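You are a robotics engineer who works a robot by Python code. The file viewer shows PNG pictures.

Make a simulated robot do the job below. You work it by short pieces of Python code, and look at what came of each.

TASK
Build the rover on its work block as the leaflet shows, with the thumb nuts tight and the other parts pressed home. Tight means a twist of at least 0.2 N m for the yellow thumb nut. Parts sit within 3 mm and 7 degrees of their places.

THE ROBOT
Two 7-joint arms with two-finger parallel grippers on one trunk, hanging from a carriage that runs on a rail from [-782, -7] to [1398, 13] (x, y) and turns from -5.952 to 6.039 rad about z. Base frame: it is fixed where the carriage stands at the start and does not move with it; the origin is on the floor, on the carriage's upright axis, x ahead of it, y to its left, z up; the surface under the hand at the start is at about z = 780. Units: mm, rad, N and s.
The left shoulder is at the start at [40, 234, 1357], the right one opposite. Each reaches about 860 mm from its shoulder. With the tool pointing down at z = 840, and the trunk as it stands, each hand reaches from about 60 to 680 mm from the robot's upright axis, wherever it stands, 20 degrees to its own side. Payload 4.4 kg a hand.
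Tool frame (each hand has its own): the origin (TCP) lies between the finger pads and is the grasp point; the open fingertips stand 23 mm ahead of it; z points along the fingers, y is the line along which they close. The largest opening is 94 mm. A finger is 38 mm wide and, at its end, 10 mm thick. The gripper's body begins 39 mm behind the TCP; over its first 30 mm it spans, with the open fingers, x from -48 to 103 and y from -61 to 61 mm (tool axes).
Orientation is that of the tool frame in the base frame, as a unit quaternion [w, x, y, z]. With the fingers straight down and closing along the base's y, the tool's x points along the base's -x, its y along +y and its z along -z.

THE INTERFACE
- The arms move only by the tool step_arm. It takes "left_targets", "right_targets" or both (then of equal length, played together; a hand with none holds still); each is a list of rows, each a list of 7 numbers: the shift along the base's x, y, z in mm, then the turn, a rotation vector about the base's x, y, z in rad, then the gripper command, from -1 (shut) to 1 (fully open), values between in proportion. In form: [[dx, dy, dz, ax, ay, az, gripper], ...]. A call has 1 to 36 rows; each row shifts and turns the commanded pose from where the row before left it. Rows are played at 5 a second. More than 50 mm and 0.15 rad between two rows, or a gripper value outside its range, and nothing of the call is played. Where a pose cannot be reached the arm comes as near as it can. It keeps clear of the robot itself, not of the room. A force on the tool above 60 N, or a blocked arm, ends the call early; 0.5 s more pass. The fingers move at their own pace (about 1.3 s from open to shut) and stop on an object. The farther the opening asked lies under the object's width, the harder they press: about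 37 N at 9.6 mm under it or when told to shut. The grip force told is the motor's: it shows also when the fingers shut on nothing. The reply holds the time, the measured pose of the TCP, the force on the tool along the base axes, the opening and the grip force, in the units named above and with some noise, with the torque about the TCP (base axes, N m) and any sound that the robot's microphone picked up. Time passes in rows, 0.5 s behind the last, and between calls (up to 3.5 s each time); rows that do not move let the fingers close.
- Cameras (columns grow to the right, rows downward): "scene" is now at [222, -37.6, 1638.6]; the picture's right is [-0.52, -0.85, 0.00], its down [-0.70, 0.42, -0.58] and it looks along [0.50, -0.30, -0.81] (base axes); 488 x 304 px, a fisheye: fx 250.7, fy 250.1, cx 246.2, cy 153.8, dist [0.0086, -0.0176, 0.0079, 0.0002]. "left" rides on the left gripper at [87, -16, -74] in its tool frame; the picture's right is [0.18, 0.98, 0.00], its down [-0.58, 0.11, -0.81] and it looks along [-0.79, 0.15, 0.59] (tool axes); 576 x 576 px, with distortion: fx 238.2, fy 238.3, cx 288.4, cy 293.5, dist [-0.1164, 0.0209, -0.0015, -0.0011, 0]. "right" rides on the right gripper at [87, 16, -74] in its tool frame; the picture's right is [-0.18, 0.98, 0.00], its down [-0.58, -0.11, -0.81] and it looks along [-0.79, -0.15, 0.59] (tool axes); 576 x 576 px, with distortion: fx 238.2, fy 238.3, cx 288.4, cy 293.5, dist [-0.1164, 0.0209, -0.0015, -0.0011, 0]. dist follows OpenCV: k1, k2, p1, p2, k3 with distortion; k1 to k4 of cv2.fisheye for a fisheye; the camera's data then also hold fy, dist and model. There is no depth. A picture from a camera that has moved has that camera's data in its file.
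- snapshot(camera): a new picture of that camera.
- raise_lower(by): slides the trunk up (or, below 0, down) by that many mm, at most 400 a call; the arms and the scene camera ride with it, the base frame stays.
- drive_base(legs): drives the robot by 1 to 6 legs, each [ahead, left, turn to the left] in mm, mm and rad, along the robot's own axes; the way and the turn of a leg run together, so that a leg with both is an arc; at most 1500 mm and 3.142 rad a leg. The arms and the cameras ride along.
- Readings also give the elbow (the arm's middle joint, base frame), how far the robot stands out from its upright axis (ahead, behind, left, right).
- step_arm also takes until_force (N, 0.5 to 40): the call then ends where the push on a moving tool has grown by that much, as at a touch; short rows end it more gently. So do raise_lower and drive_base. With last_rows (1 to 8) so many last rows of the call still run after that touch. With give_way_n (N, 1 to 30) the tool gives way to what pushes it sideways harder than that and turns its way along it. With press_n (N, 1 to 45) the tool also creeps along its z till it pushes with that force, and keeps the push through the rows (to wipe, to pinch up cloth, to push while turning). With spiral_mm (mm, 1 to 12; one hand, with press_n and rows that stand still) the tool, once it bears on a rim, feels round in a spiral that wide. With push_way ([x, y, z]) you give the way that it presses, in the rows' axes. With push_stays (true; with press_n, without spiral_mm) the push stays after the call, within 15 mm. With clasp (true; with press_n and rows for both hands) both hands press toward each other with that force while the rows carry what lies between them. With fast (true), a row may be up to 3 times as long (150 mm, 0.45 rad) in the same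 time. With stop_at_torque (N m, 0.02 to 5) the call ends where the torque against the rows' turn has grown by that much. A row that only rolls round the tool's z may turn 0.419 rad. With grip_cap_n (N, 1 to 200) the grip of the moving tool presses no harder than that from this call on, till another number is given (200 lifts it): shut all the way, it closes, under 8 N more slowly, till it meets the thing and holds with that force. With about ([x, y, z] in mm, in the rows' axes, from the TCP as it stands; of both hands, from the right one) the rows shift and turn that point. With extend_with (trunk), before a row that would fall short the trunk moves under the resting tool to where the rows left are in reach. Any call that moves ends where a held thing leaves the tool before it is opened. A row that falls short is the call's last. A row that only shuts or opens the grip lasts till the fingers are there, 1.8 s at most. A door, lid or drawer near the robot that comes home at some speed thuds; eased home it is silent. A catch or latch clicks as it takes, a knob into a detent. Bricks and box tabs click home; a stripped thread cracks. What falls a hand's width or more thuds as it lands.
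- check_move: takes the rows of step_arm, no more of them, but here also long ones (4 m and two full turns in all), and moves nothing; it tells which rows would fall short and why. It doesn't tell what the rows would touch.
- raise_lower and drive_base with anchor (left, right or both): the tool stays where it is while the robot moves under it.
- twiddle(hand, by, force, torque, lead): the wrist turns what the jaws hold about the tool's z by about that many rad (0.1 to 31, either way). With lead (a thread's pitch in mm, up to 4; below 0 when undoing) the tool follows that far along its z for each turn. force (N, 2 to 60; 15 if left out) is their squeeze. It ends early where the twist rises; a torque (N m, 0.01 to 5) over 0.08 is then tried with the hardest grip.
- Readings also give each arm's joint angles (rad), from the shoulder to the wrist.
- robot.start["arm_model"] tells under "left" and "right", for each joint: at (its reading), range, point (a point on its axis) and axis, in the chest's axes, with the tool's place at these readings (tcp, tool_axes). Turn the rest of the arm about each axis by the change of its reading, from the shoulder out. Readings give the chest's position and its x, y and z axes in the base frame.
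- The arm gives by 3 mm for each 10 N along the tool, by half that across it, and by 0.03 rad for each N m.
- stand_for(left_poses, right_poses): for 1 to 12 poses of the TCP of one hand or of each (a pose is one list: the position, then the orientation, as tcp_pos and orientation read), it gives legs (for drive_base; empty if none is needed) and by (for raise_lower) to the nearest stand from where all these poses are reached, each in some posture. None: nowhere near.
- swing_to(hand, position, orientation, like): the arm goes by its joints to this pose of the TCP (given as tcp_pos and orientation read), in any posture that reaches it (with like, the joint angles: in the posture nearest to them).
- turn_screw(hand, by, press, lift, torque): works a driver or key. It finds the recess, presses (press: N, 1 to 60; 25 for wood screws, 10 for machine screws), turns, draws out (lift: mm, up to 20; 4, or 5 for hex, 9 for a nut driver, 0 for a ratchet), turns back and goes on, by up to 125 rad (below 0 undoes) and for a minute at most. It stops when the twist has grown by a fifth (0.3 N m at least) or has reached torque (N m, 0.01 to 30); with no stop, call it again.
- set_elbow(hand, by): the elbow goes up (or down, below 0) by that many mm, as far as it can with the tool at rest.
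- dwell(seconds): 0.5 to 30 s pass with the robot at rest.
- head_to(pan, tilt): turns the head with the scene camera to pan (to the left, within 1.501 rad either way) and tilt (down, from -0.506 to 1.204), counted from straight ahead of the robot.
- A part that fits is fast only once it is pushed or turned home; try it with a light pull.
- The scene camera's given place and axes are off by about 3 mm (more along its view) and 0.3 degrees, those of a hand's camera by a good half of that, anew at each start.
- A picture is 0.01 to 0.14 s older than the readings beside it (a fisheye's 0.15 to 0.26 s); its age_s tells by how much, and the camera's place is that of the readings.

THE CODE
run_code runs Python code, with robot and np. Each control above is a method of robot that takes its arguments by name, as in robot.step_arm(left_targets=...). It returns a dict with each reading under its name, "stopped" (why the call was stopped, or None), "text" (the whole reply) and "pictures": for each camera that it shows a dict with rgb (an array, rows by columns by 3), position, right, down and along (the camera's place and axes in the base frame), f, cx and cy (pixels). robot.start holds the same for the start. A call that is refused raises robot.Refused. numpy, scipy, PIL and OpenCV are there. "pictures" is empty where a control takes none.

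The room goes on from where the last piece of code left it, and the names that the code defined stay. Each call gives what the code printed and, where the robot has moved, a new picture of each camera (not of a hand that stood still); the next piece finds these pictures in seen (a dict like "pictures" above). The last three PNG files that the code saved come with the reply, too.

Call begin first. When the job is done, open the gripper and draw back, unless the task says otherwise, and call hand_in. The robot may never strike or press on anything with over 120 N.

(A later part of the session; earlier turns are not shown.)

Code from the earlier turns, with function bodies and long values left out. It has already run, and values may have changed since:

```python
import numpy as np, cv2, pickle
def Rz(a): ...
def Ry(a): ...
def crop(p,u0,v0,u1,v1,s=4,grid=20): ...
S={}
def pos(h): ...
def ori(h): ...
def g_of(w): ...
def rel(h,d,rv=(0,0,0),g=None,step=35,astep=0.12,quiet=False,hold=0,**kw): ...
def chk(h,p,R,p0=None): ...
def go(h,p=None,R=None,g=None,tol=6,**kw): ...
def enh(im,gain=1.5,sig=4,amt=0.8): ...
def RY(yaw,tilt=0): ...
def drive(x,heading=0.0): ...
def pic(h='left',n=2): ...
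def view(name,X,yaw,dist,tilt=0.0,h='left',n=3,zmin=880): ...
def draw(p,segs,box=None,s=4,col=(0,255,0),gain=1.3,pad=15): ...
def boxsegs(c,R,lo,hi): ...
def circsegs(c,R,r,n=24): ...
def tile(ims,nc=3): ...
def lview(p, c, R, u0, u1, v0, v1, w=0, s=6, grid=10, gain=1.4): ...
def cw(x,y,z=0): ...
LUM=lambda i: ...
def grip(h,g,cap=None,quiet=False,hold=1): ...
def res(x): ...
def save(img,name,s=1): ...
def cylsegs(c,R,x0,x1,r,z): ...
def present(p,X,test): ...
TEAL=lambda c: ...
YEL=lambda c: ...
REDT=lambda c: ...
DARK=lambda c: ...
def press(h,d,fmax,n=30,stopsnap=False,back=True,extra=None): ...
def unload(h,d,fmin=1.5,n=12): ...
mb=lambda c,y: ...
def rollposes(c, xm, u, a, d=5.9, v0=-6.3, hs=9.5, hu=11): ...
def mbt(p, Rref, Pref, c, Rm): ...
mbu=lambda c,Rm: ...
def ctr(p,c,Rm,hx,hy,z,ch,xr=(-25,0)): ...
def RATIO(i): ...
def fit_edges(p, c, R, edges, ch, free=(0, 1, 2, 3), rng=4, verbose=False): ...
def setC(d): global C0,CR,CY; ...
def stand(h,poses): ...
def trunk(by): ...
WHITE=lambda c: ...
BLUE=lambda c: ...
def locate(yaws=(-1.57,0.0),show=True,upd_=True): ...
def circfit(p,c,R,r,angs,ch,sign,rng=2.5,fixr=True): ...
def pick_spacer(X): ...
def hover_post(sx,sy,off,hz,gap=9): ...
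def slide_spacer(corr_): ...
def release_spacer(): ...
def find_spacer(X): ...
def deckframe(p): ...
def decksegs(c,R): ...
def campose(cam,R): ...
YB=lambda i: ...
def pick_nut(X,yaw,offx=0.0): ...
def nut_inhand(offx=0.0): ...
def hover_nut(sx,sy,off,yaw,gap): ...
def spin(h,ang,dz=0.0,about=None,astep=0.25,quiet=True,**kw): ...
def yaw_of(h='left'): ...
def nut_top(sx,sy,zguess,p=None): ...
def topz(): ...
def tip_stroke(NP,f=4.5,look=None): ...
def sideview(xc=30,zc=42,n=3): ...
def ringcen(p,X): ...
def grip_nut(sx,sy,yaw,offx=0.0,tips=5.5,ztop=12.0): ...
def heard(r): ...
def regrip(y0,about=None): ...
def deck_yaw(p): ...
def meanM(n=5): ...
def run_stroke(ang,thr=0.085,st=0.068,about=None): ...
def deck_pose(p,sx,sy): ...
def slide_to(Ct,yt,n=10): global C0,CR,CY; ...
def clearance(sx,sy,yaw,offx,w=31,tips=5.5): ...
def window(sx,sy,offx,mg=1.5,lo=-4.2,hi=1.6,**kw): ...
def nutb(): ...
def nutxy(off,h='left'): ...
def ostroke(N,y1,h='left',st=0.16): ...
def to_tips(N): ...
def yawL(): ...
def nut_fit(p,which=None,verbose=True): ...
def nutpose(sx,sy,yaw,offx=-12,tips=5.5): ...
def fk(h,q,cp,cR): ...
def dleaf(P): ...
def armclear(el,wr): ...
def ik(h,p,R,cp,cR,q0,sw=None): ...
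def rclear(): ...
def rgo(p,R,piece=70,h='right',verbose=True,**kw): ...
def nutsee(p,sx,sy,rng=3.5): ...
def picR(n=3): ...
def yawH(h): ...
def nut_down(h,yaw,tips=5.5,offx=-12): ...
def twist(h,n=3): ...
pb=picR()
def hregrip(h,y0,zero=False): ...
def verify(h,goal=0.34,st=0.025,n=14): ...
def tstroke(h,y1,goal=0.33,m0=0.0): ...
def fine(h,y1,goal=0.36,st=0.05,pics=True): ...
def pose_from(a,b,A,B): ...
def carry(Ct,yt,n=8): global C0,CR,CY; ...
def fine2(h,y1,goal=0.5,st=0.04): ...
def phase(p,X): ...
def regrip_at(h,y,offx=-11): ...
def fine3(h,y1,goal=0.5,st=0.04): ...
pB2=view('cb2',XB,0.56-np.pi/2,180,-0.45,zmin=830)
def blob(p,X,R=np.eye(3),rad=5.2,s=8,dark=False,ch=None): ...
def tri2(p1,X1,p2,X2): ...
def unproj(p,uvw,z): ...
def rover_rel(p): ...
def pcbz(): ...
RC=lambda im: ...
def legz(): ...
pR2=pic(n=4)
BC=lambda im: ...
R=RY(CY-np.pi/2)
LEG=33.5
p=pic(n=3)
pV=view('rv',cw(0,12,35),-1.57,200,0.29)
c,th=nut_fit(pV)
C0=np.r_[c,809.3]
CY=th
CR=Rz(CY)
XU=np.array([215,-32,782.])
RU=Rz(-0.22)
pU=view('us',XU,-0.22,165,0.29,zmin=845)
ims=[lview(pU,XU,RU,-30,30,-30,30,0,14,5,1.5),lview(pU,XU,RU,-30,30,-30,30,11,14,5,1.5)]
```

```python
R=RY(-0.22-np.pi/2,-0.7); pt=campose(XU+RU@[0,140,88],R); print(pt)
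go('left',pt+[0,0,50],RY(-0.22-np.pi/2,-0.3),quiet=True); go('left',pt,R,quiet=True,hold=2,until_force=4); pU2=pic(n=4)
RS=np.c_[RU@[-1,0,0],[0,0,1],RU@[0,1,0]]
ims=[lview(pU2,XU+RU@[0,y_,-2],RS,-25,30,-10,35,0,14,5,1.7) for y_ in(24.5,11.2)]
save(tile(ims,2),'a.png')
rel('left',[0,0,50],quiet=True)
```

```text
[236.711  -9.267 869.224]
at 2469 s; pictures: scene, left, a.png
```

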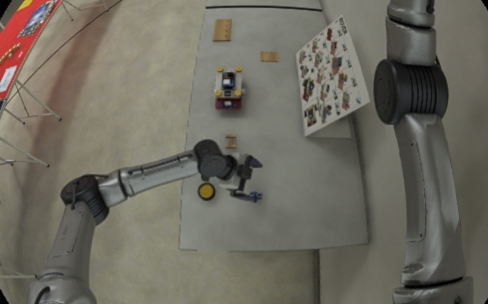

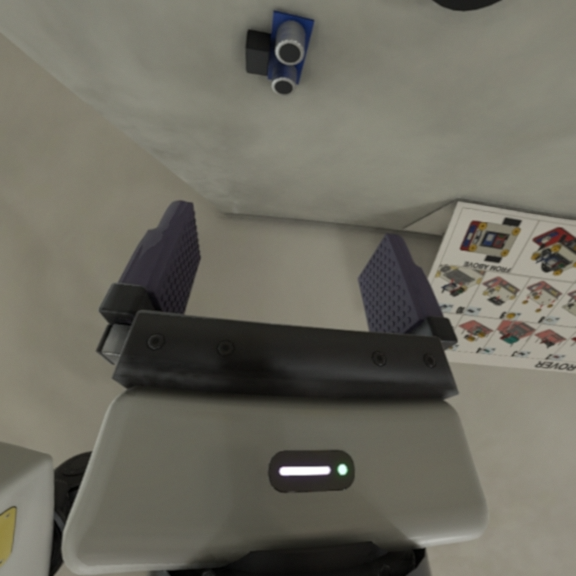

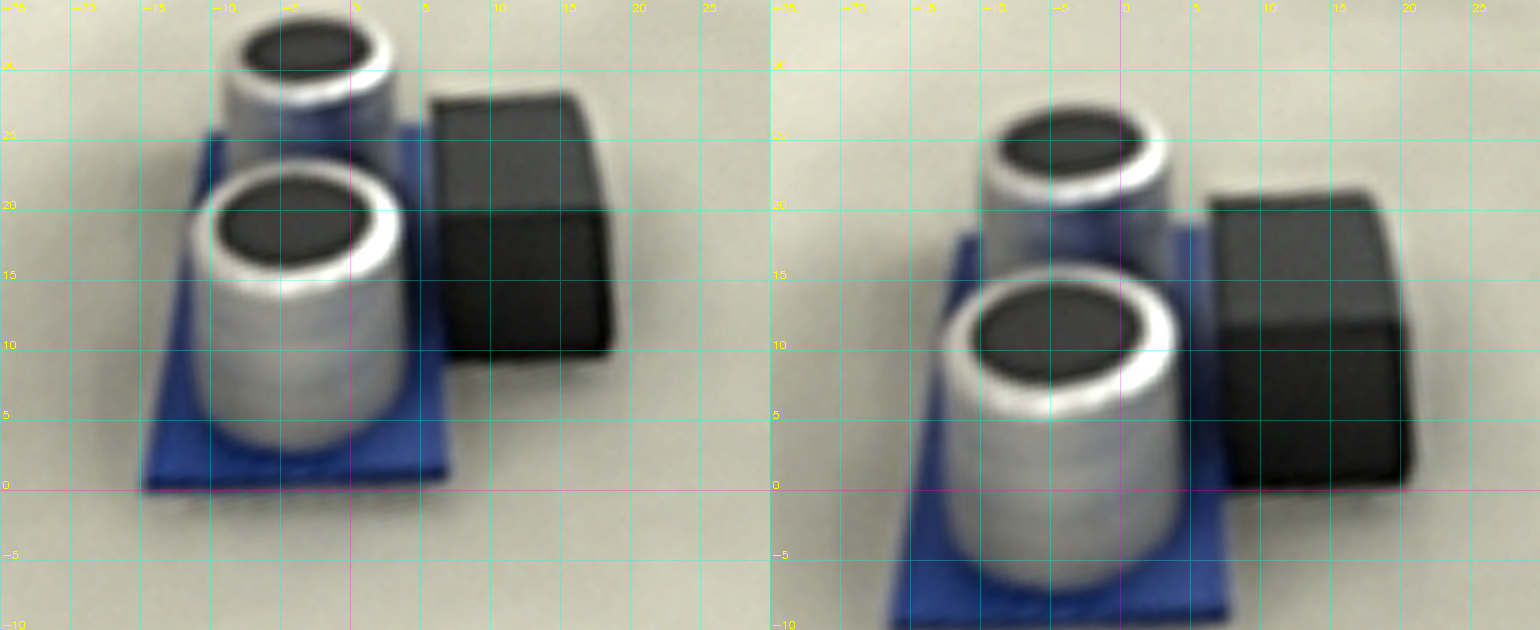

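```python
UP=[(-6.4,y,-6.4,y+6,0,-1,0,-1) for y in(-19,14)]+[(15.3,y,15.3,y+8,0,1,0,-1) for y in(-18,-4,12)]+[(x,24.4,x+5,24.4,0,0,1,-1) for x in(-6,10)]+[(x,-20.6,x+5,-20.6,0,0,-1,-1) for x in(-6,10)]
d=fit_edges(pU,XU,RU,UP,BC,free=(0,1,3),rng=2.5,verbose=True)
yU=-0.22+d[3]; cU=XU+RU@(d[:3]+[4.45,1.9,0]); cU[2]=780; print(cU,yU)   # centre of the PCB's back face
aU=np.radians(48); RUp=RY(yU,aU); K=cU+Rz(yU)@[2.5,0,2.3]
TUp=K+RUp[:,0]*19-RUp[:,2]*23; print(TUp,RUp[:,0],RUp[:,2])
go('left',[230,20,960],RY(-0.6),quiet=True,g=g_of(54))
drive(-50); trunk(-70); print(pos('left'),S['stands out'],pos('right'))
chk('left',TUp,RUp)
```

```text
fit [-0.06 -0.02  0.  ] yaw -0.0081 res [0.1 0.2 0.  0.4 0.1 0.3 0.3 0.5 0.6]
[219.699 -31.125 780.   ] -0.22811483271655844
[226.4   -32.681 811.81 ] [-0.652  0.151  0.743] [-0.724  0.168 -0.669]
base [-49.0, 0.7, 0.005] None
chest [-49.5, -0.0, 1288.1] None
[348.1  22.9 890.3] [772.0, 94.0, 400.0, 307.0] [ 701.4 -196.6 1559.2]
at 2476 s; pictures: scene, right, left
```

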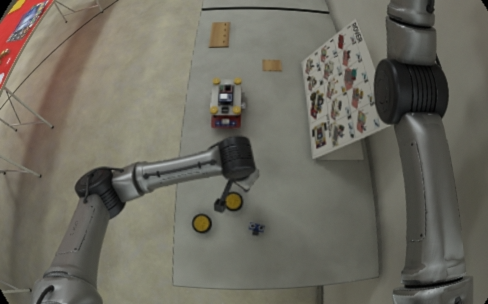

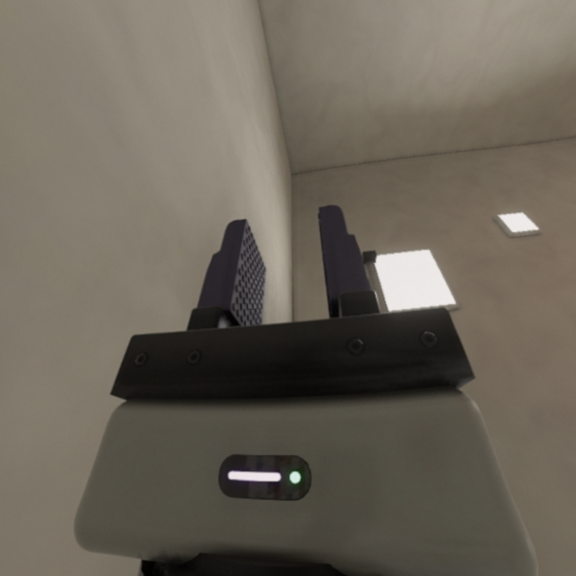

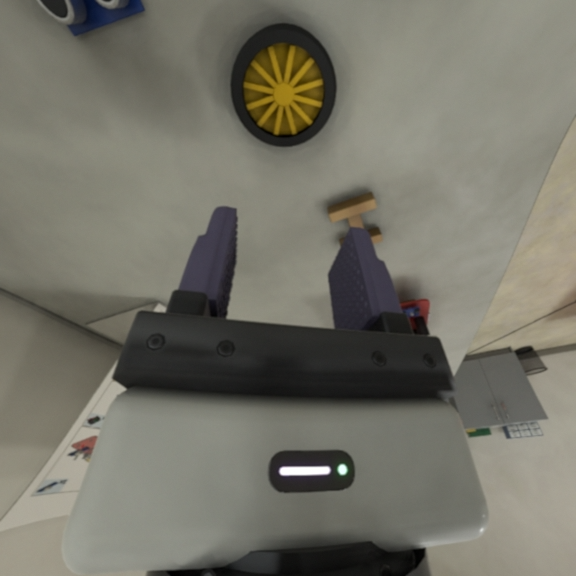

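```python
print(chk('left',TUp,RUp))
pW=pic(n=4)
XW=np.array([296,41,800.])
save(tile([lview(pW,XW,np.eye(3),-40,40,-40,40,0,10,5,1.8),lview(pU2,XW,np.eye(3),-40,40,-40,40,0,10,5,1.8),lview(pR2,XW,np.eye(3),-40,40,-40,40,0,10,5,1.8),lview(pB2,XW,np.eye(3),-40,40,-40,40,0,10,5,1.8)],2),'a.png')
```

```text
every row is in reach
at 2476 s; pictures: scene, a.png
```

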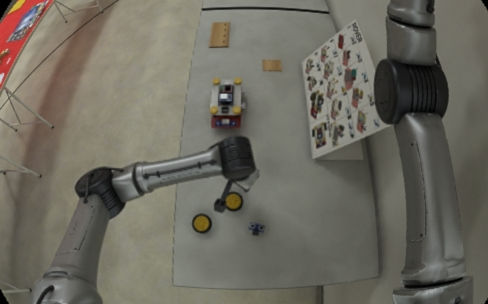

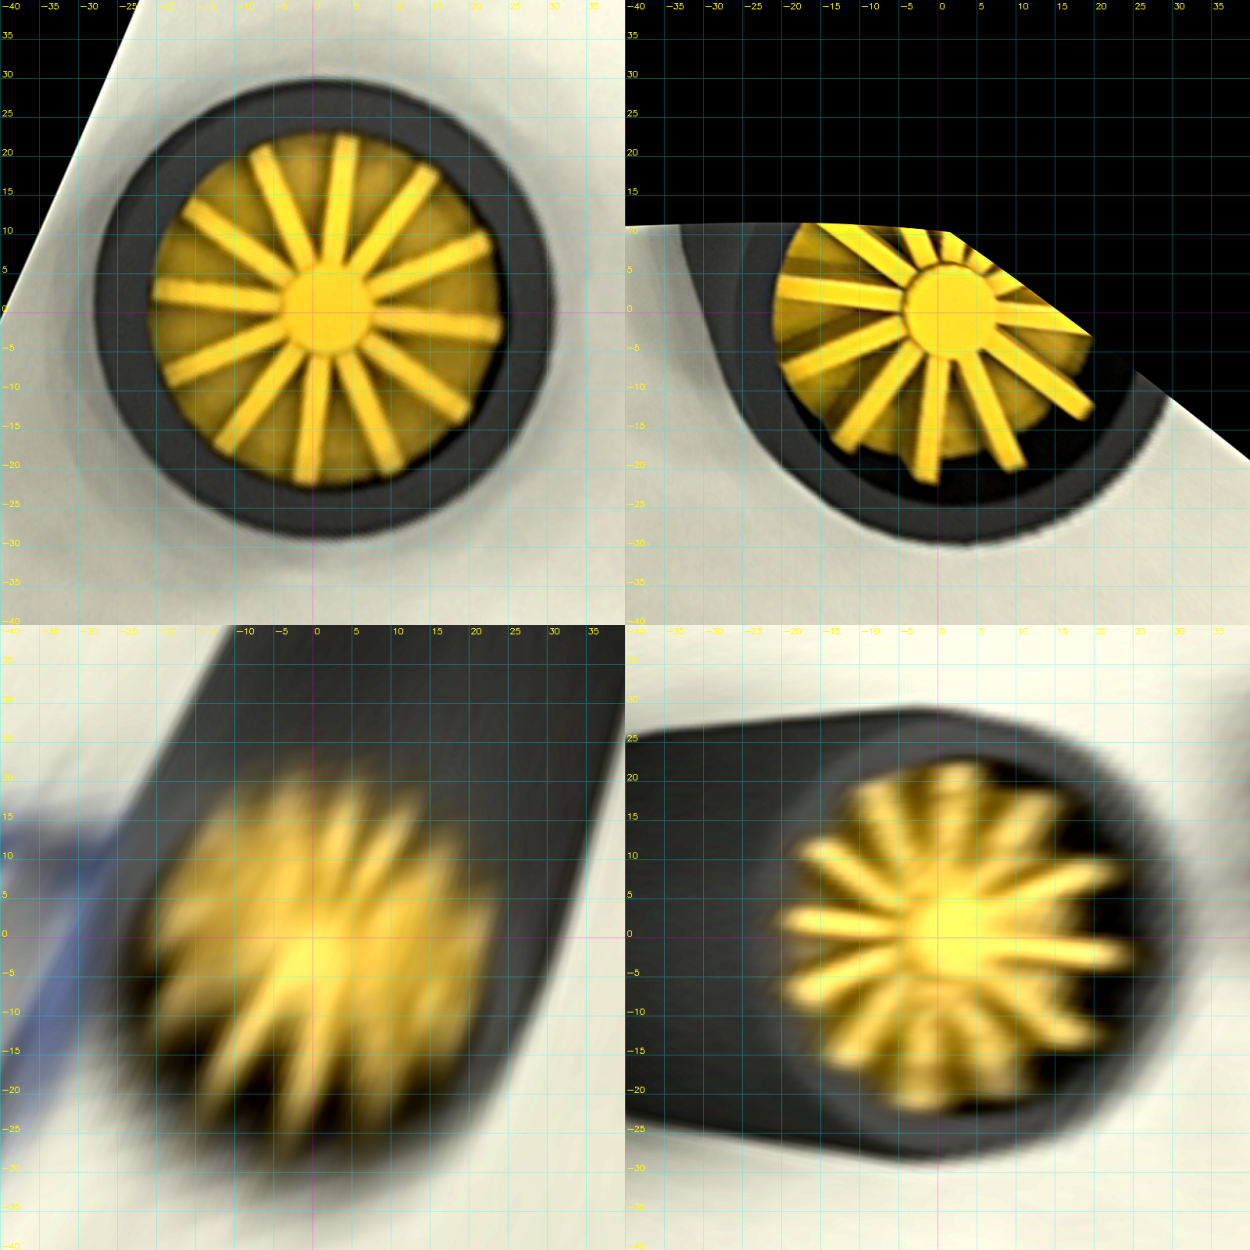

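```python
go('left',TUp+[20,0,100],RY(yU,0.3),quiet=True)
go('left',TUp+[0,0,70],RUp,quiet=True,hold=1)
go('left',TUp+[0,0,24],RUp,quiet=True,step=10,hold=2,until_force=4)
p=pic(n=3)
def usegs(c,R):
    o=boxsegs(c,R,(-11,-22.5,0),(11,22.5,1.6))+boxsegs(c,R,(-25,-9,0),(-11,9,12))
    for s in(1,-1): o+=circsegs(c+R@[0.3,13*s,13.6],R,8,16)
    return o
UP2=[(-11,y,-11,y+6,1.6,-1,0,-1) for y in(-21,14)]+[(11,y,11,y+8,0,1,0,-1) for y in(-20,-4,12)]+[(x,22.5*s,x+4,22.5*s,1.6,0,s,-1) for x in(-10,6) for s in(1,-1)]
d=fit_edges(p,cU,Rz(yU),UP2,BC,free=(0,1,3),rng=3,verbose=True)
save(draw(p,usegs(cU,Rz(yU)),box=(200,130,380,290),s=6),'a.png'); print(S['left_joint angles'])
```

```text
fit [0.36 0.44 0.  ] yaw -0.0079 res [0.7 0.4 0.1 0.3 0.1 0.4 0.3 0.3 0.5]
[0.824, 0.106, -1.607, 1.414, 1.602, -1.719, 1.14]
at 2482 s; pictures: scene, left, a.png
```

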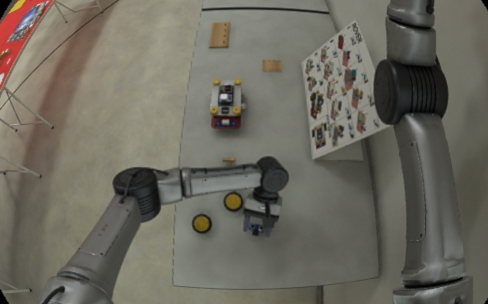

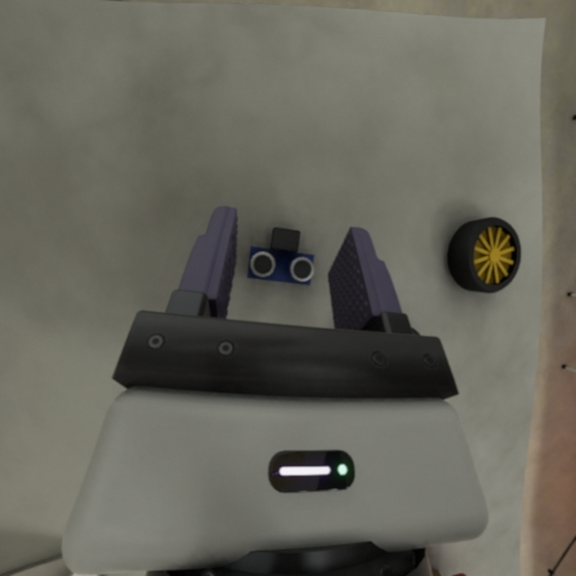

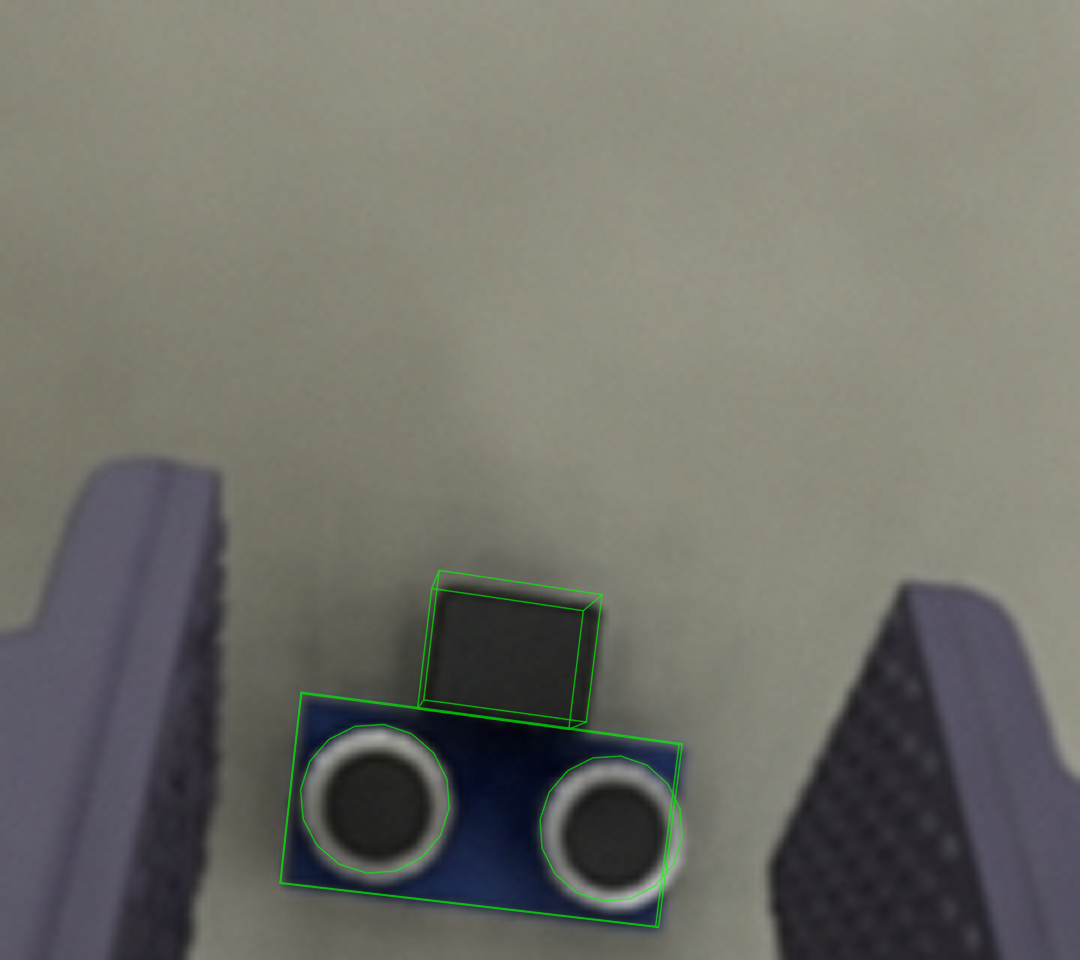

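```python
cU=cU+Rz(yU)@[0.4,0.4,0]
rel('left',Rz(yU)@[0.4,0.4,0],quiet=True)
r=rel('left',[0,0,-24],step=3,until_force=3,quiet=True,hold=2); assert not r.get('stopped')
grip('left',-1,cap=25,hold=2)
p0=pic(n=3); d=fit_edges(p0,cU,Rz(yU),UP2[:5],BC,free=(0,1,3),rng=3,verbose=True)
cU2=cU+Rz(yU)@[d[0],0,0]; UL=p0['R'].T@(cU2-p0['tcp']); UL[1]=0; UR=p0['R'].T@Rz(yU); print('sensor in tool',UL)
rel('left',[0,0,20],step=5,quiet=True); rel('left',[0,0,60],quiet=True,hold=2)
p=pic(n=3)
def upose(p): return p['tcp']+p['R']@UL,p['R']@UR
save(tile([draw(q,usegs(*upose(q)),box=(220,170,360,310),s=6,gain=1.8) for q in(p0,p)],2),'a.png'); print(S['left_width'])
```

```text
t=2486 pos [224.9, -33.9, 812.6] F [-0.2, -0.2, 0.1] M [-0.01, 0.0, -0.01] w 40.8 gf 20.6
  fit [-0.57  0.    0.  ] yaw -0.0092 res [0.4 0.4 0.1 0.3 0.1]
sensor in tool [-19.387   0.     26.674]
40.8
at 2489 s; pictures: scene, left, a.png
```

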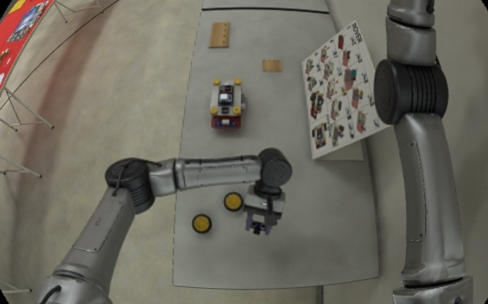

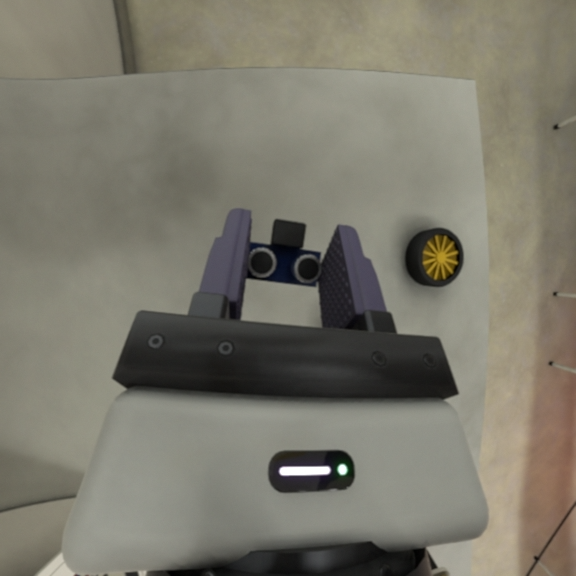

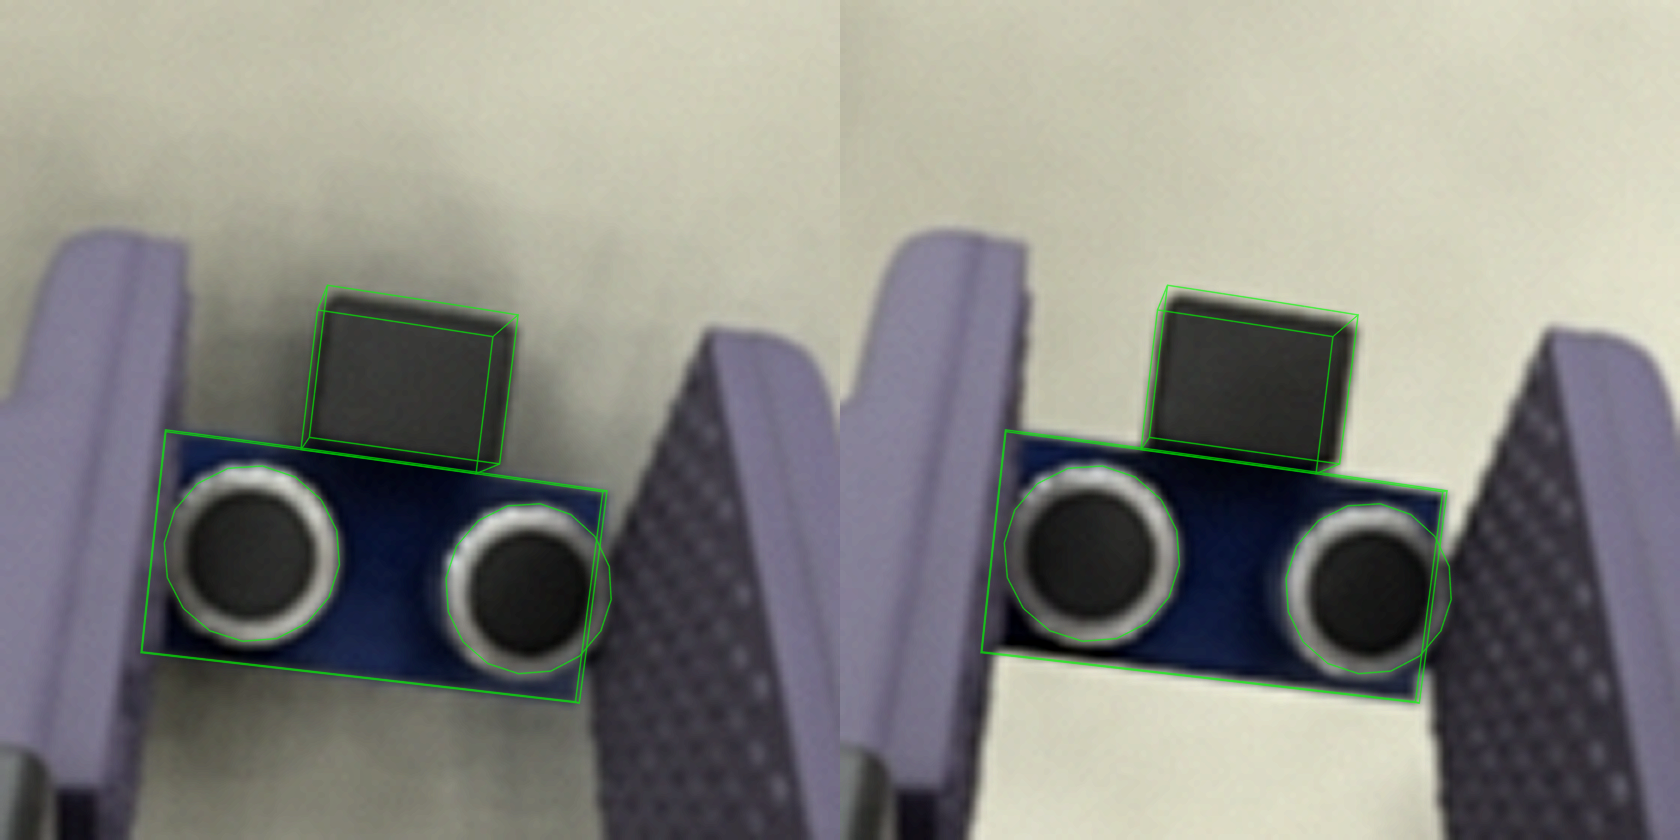

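```python
Rs=CR@Ry(-np.pi/2); print(np.round(Rs,2)); RUq=Rs@UR.T
def utcp(gap,dx=0,dy=0): return cw(-58.7+6+dx,0.35+dy,35+24.3+gap)-RUq@UL
print(utcp(0),RUq[:,2])
go('left',[260,20,950],RY(-0.1,0.2),quiet=True)
go('left',[360,70,960],RUq,quiet=True)
trunk(40); drive(60); print(pos('left'),S['left_joint angles'])
print(chk('left',utcp(40),RUq),chk('left',utcp(0),RUq))
```

```text
[[ 0.  0. -1.]
 [-0.  1.  0.]
 [ 1.  0.  0.]]
[557.163  71.74  875.396] [ 0.67   0.001 -0.742]
chest [-49.6, -0.8, 1326.7] None
base [59.2, -0.0, 0.006] None
[ 468.4   71.1 1000.4] [1.11, 0.51, -1.789, 2.213, 0.267, -1.634, 1.782]
every row is in reach every row is in reach
at 2496 s; pictures: scene, right, left
```

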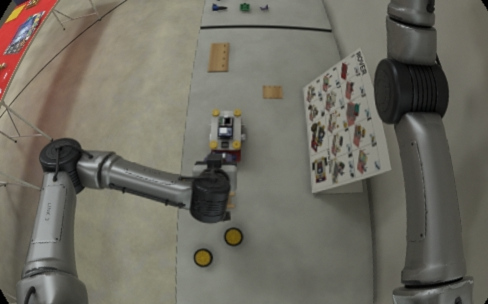

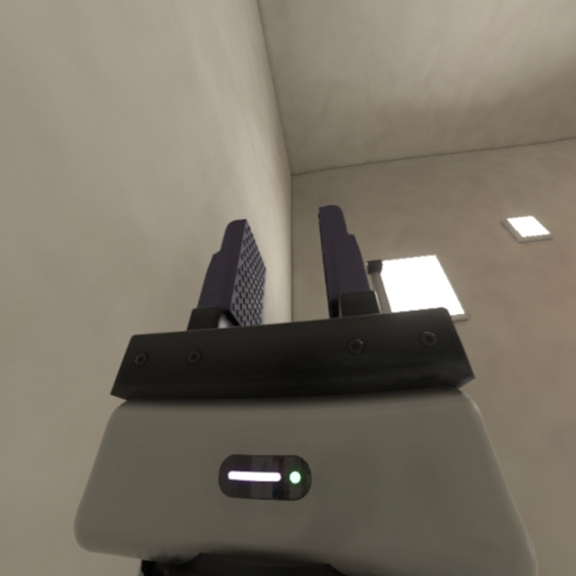

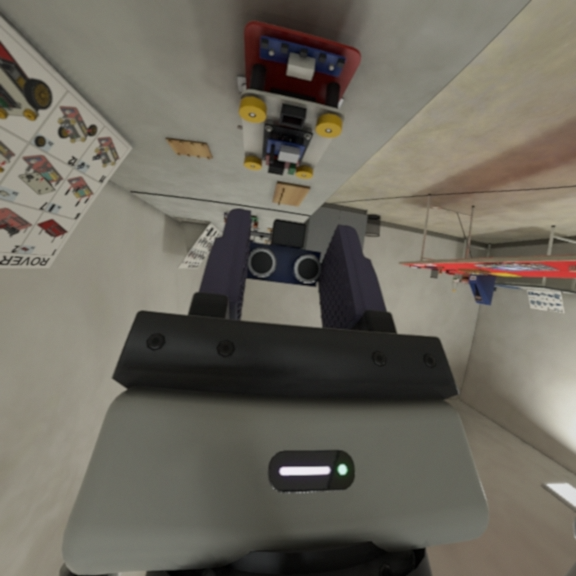

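```python
def sock(): return boxsegs(cw(-58.7,0.35,35),CR,(-8.75,-11.7,0),(8.75,11.7,10))
go('left',utcp(70),RUq,quiet=True,hold=2)
pa=pic(n=3); nut_fit(pa,[(-1,-1),(-1,1)]); ca,Ra=upose(pa); print('foot centre',CR.T@(ca+Ra@[-24.3,0,6]-C0))
go('left',utcp(15),RUq,quiet=True,step=8,hold=2,until_force=3)
pb=pic(n=3); nut_fit(pb,[(-1,-1),(-1,1)]); ca,Ra=upose(pb); print('foot centre',CR.T@(ca+Ra@[-24.3,0,6]-C0))
save(tile([draw(pa,sock(),box=(240,90,360,290),s=6,gain=1.6),draw(pb,sock()+usegs(*upose(pb)),box=(220,150,360,300),s=7,gain=1.6)],2),'a.png')
```

```text
-1 -1 [-1.94 -0.15  0.  ] 0.1
-1 1 [-1.88 -1.2   0.  ] 0.11
centre [640.22  70.53] yaw -0.0037 res [[0.0, 0.5], [-0.0, -0.5]]
foot centre [-58.932  -0.014 105.191]
-1 -1 [-6.23 -0.05  0.  ] 0.89
-1 1 [-0.68 -1.31  0.  ] 1.53
code123:15: RuntimeWarning: Mean of empty slice.
  P=np.array(P,float);Q=np.array(Q); a=P-P.mean(0); b=Q-Q.mean(0)
numpy/_core/_methods.py:144: RuntimeWarning: invalid value encountered in scalar divide
  ret = ret.dtype.type(ret / rcount)
Traceback (most recent call last):
  File "code183", line 5, in <module>
    pb=pic(n=3); nut_fit(pb,[(-1,-1),(-1,1)]); ca,Ra=upose(pb); print('foot centre',CR.T@(ca+Ra@[-24.3,0,6]-C0))
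                 ~~~~~~~^^^^^^^^^^^^^^^^^^^^^
  File "code123", line 16, in nut_fit
    th=np.arctan2((a[:,0]*b[:,1]-a[:,1]*b[:,0]).sum(),(a*b).sum()); c=Q.mean(0)-Rz(th)[:2,:2]@P.mean(0)
                   ~^^^^^
IndexError: too many indices for array: array is 1-dimensional, but 2 were indexed
at 2501 s; pictures: scene, left
```

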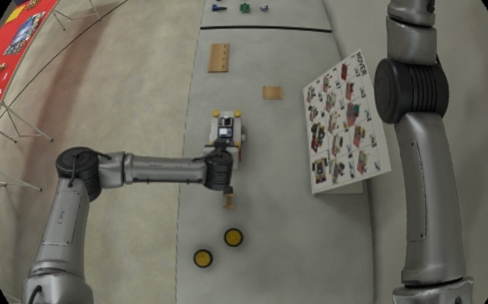

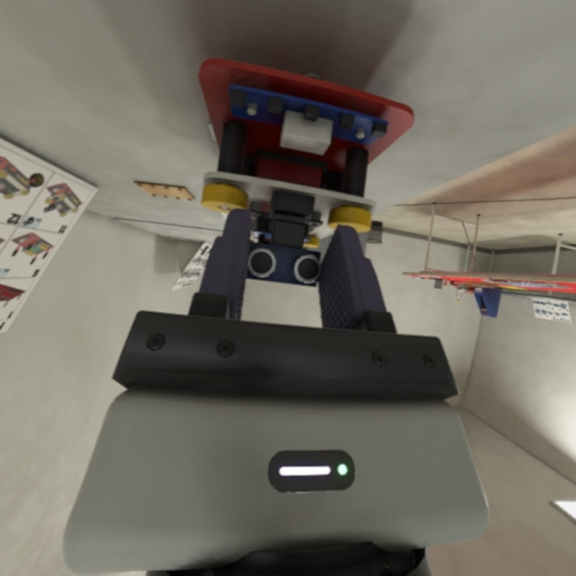

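```python
ca,Ra=upose(pb); print('foot centre',CR.T@(ca+Ra@[-24.3,0,6]-C0))
RF=np.c_[CR@[0,-1,0],[0,0,1],CR@[-1,0,0]]
save(tile([draw(pa,sock(),box=(250,110,340,200),s=9,gain=1.6),lview(pb,cw(-66,0,35),RF,-26,26,-5,45,0,16,5,2.0)],2),'a.png')
```

```text
foot centre [-58.685   0.476  49.04 ]
at 2501 s; pictures: a.png
```

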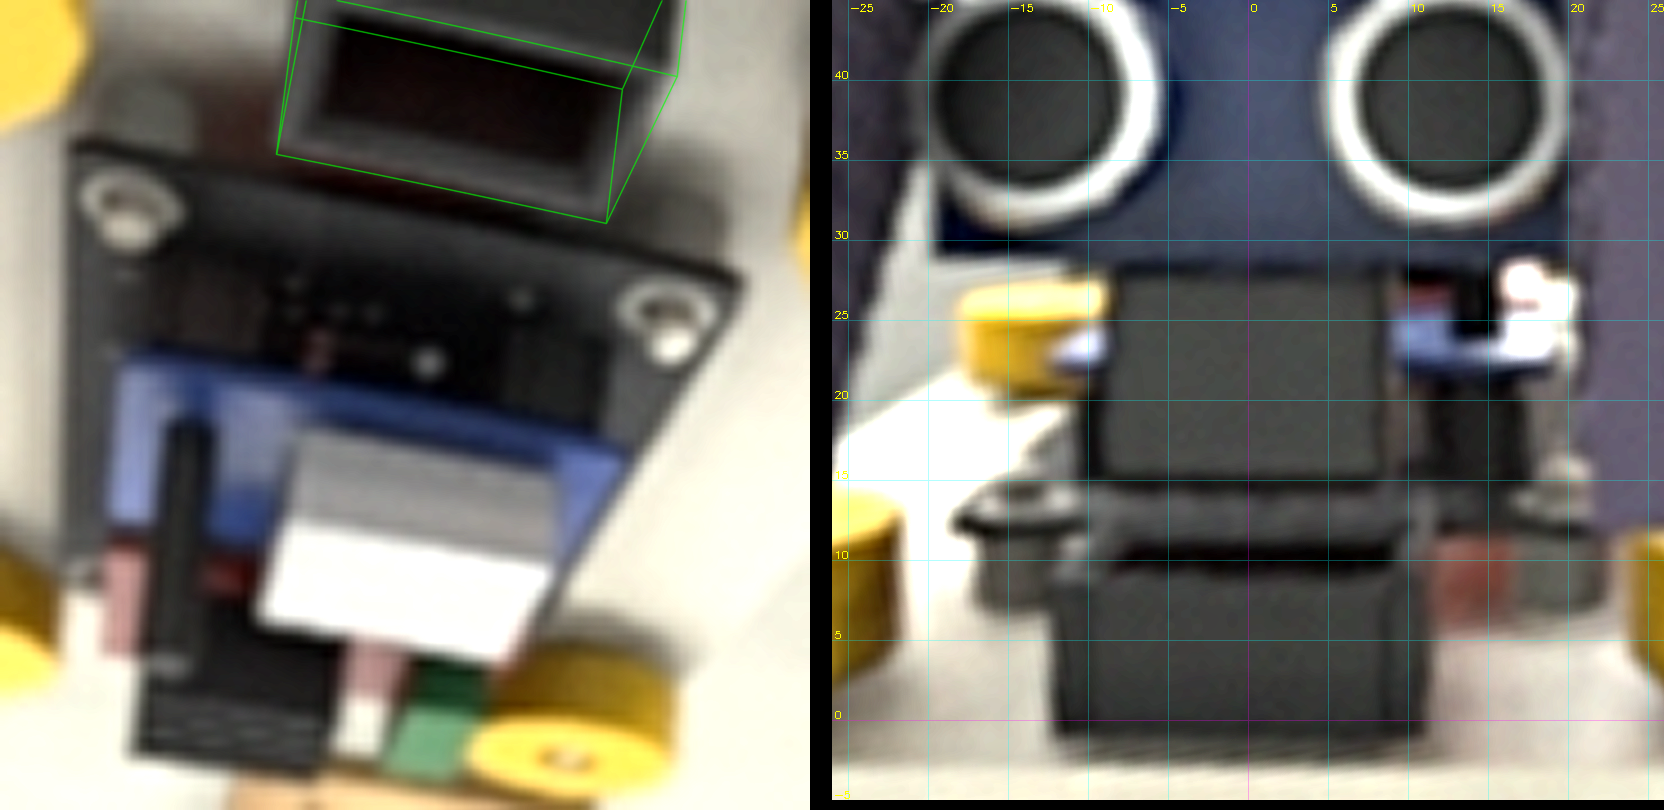

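```python
def footz(): return (pos('left')+ori('left')@UL)[2]-24.3-C0[2]-35
rel('left',[0,0,-3],step=2,quiet=True,until_force=3,hold=2); print(footz())
sn=press('left',[0,0,-0.7],4,n=22,extra=3); print('foot over deck',footz())
p=pic(n=3); save(lview(p,cw(-66,0,35),RF,-40,40,-5,45,0,14,5,2.0),'a.png')
```

```text
11.857996403221591
885.5:-0.4(0) | 885.5:0.5(0) | 883.6:0.6(0) | 883.6:-0.1(1) | 883.3:-0.1(1) | 883.0:2.5(2) | 882.5:4.1(0)
t=2507 pos [556.5, 72.6, 882.5] F [0.4, 0.0, 4.1] M [0.04, -0.13, 0.01] w 40.8 gf 20.7
foot over deck 7.161792724716747
at 2507 s; pictures: scene, left, a.png
```

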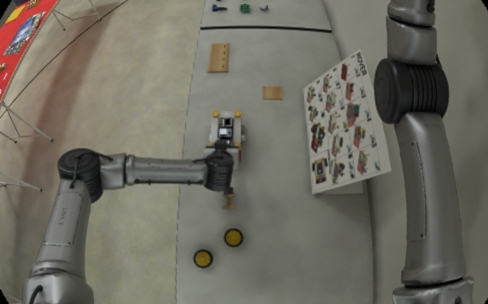

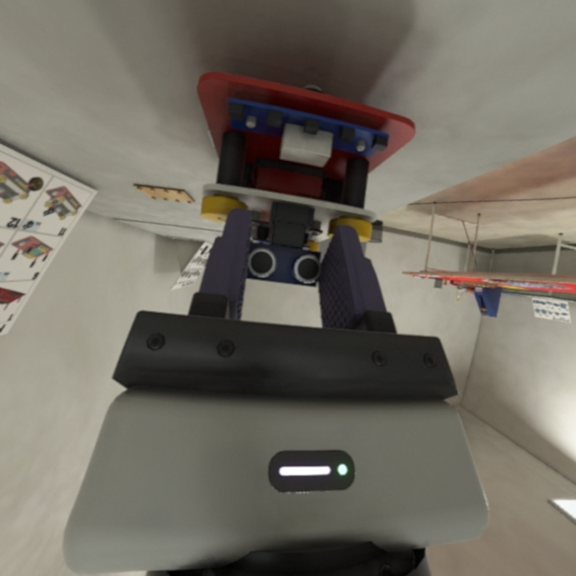

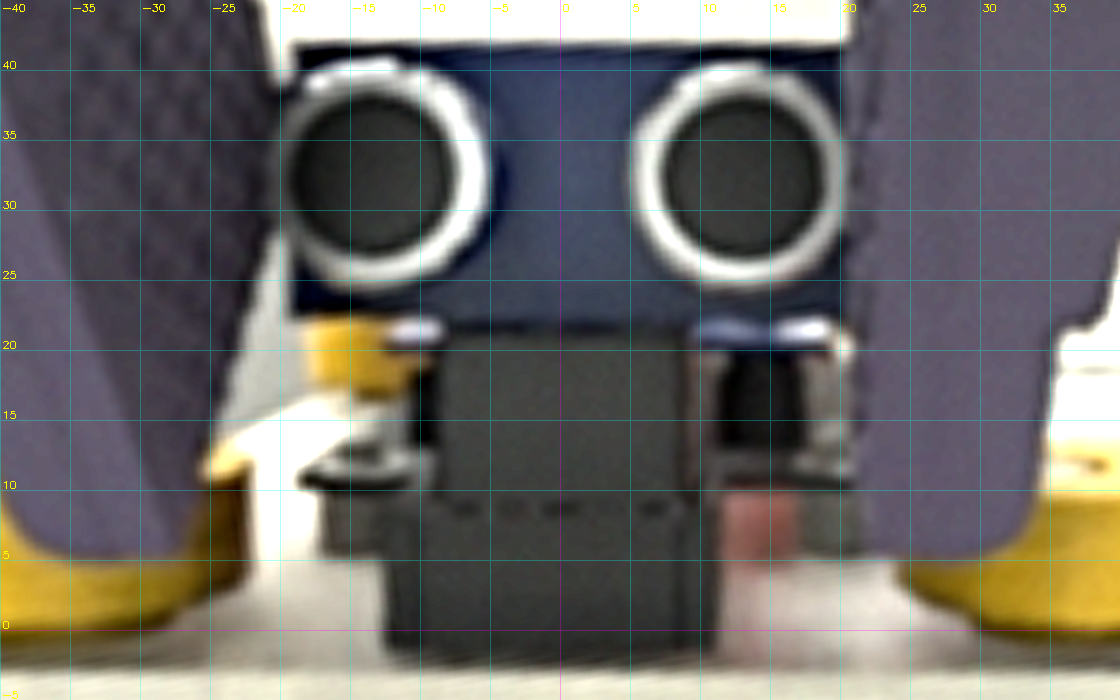

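```python
def feel(d,h='left',n=4):
    r=rel(h,d,hold=n,quiet=True); print(np.round(d,1),'F',r.get(h+'_mean force',r[h+'_wrist_force']),'M',r[h+'_moment'],'z %.1f'%footz(),heard(r))
feel([0,0,0.01]); feel([-0.5,0,0]); feel([-0.5,0,0])
```

```text
[0. 0. 0.] F [1.8, 0.41, 3.23] M [0.01, -0.12, -0.02] z 6.7 []
[-0.5  0.   0. ] F [1.88, -0.12, 2.43] M [0.0, -0.09, 0.05] z 6.6 []
[-0.5  0.   0. ] F [2.56, -0.02, 2.8] M [0.01, -0.14, 0.03] z 6.6 []
at 2510 s; pictures: scene
```

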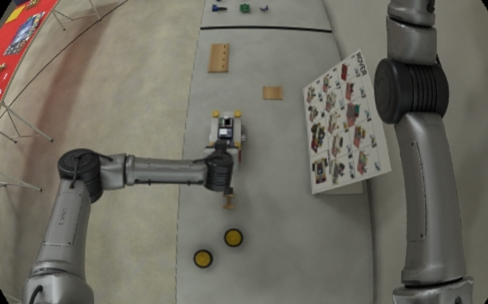

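```python
feel([0.7,0,0]); feel([0.6,0,0]); feel([0.5,0,0]); feel([0.4,0,0])
```

```text
[0.7 0.  0. ] F [2.16, -0.32, 0.46] M [0.0, -0.05, 0.02] z 5.8 []
[0.6 0.  0. ] F [0.24, 0.34, -0.12] M [0.01, 0.0, -0.01] z 5.8 []
[0.5 0.  0. ] F [-0.41, 0.34, -0.48] M [-0.01, 0.04, 0.0] z 5.1 []
[0.4 0.  0. ] F [-0.95, 0.19, -0.42] M [-0.06, 0.06, 0.03] z 5.2 []
at 2514 s; pictures: scene
```

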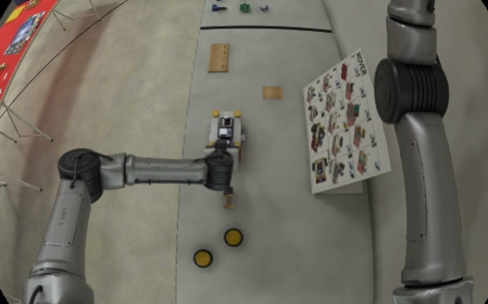

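```python
feel([-0.6,0,0])
sn=press('left',[0,0,-0.7],5,n=14,extra=3); print('foot over deck',footz())
p=pic(n=3); save(lview(p,cw(-66,0,35),RF,-40,40,-5,45,0,14,5,2.0),'a.png')
```

```text
[-0.6  0.   0. ] F [-0.97, 0.05, 0.02] M [0.0, 0.01, -0.01] z 5.2 []
880.8:0.2(0) | 879.8:0.1(1) | 878.9:-0.6(2) | 879.0:-0.3(1) | 877.0:0.0(1) | 877.0:0.3(1) | 876.5:1.4(1) | 876.2:0.4(1) | 876.2:0.4(0) | 874.8:-0.8(1) | 874.8:0.7(1) | 874.7:3.2(1) heard: snap
t=2524 pos [556.2, 71.3, 874.7] F [-0.2, 1.1, 3.2] M [-0.21, -0.04, 0.04] w 40.8 gf 20.8 | heard: snap
foot over deck -0.6984448048604008
at 2524 s; pictures: scene, left, a.png
```

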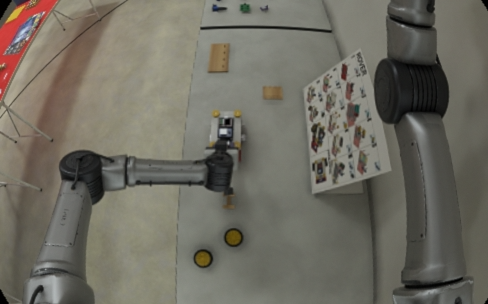

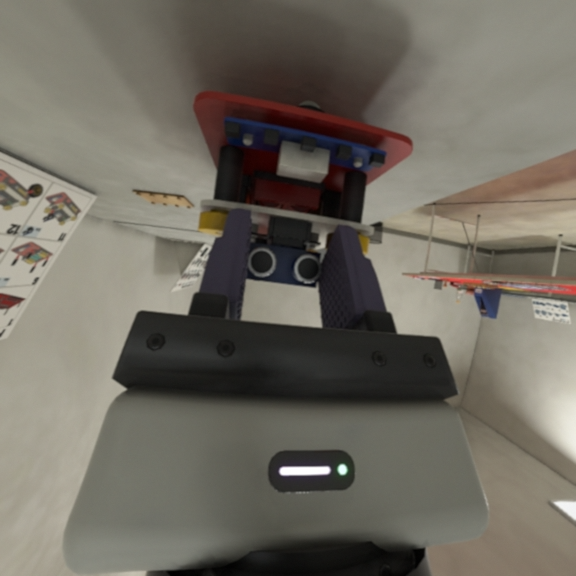

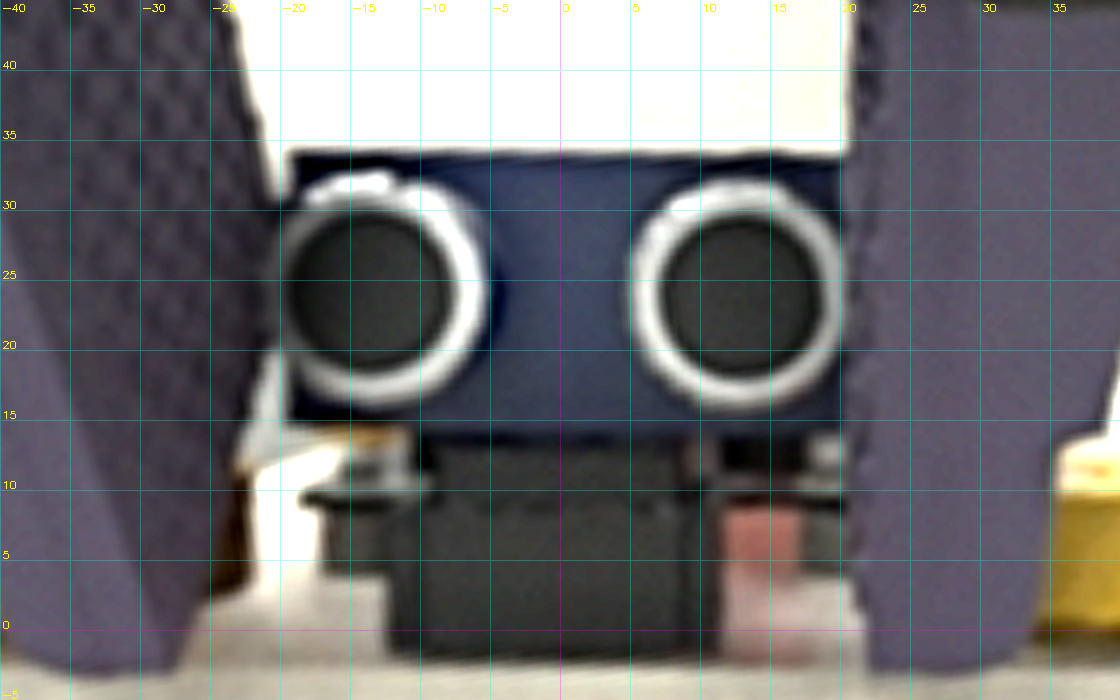

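```python
unload('left',[0,0,1],fmin=1.0)
grip('left',g_of(47),quiet=False,hold=2)
rel('left',-RUq[:,2]*14+[0,0,4],step=3,quiet=True,until_force=4); rel('left',-RUq[:,2]*50+[0,0,30],step=15,quiet=True)
go('left',[520,100,1010],RY(-0.6,-0.2),quiet=True,g=1)
trunk(28); drive(250); print(pos('left'))
pV=view('rv',cw(0,12,35),-1.57,215,0.29)
c,th=nut_fit(pV); C0=np.r_[c,809.3]; CY=th; CR=Rz(CY)
save(lview(pV,C0,CR,-110,80,-65,65,46,7,10,1.5),'a.png')
```

```text
t=2525 pos [556.2, 71.2, 874.8] F [-0.1, 0.3, -0.4] M [-0.29, -0.09, -0.04] w 40.8 gf 21.0
t=2526 pos [556.3, 71.1, 874.8] F [-0.3, 0.2, -0.5] M [0.03, 0.02, -0.01] w 46.6 gf 0.0
chest [59.8, 1.6, 1350.8] None
base [241.8, 4.2, 0.002] None
[ 707.4  101.2 1037.7]
-1 -1 [-0.13  0.01  0.  ] 0.06
-1 1 [-0.27 -0.65  0.  ] 0.1
1 -1 [-0.78  0.32  0.  ] 0.11
1 1 [-0.77 -0.27  0.  ] 0.1
centre [641.64  71.11] yaw -0.0005 res [[0.3, 0.3], [0.3, -0.4], [-0.4, 0.3], [-0.2, -0.3]]
at 2538 s; pictures: scene, right, left, a.png
```

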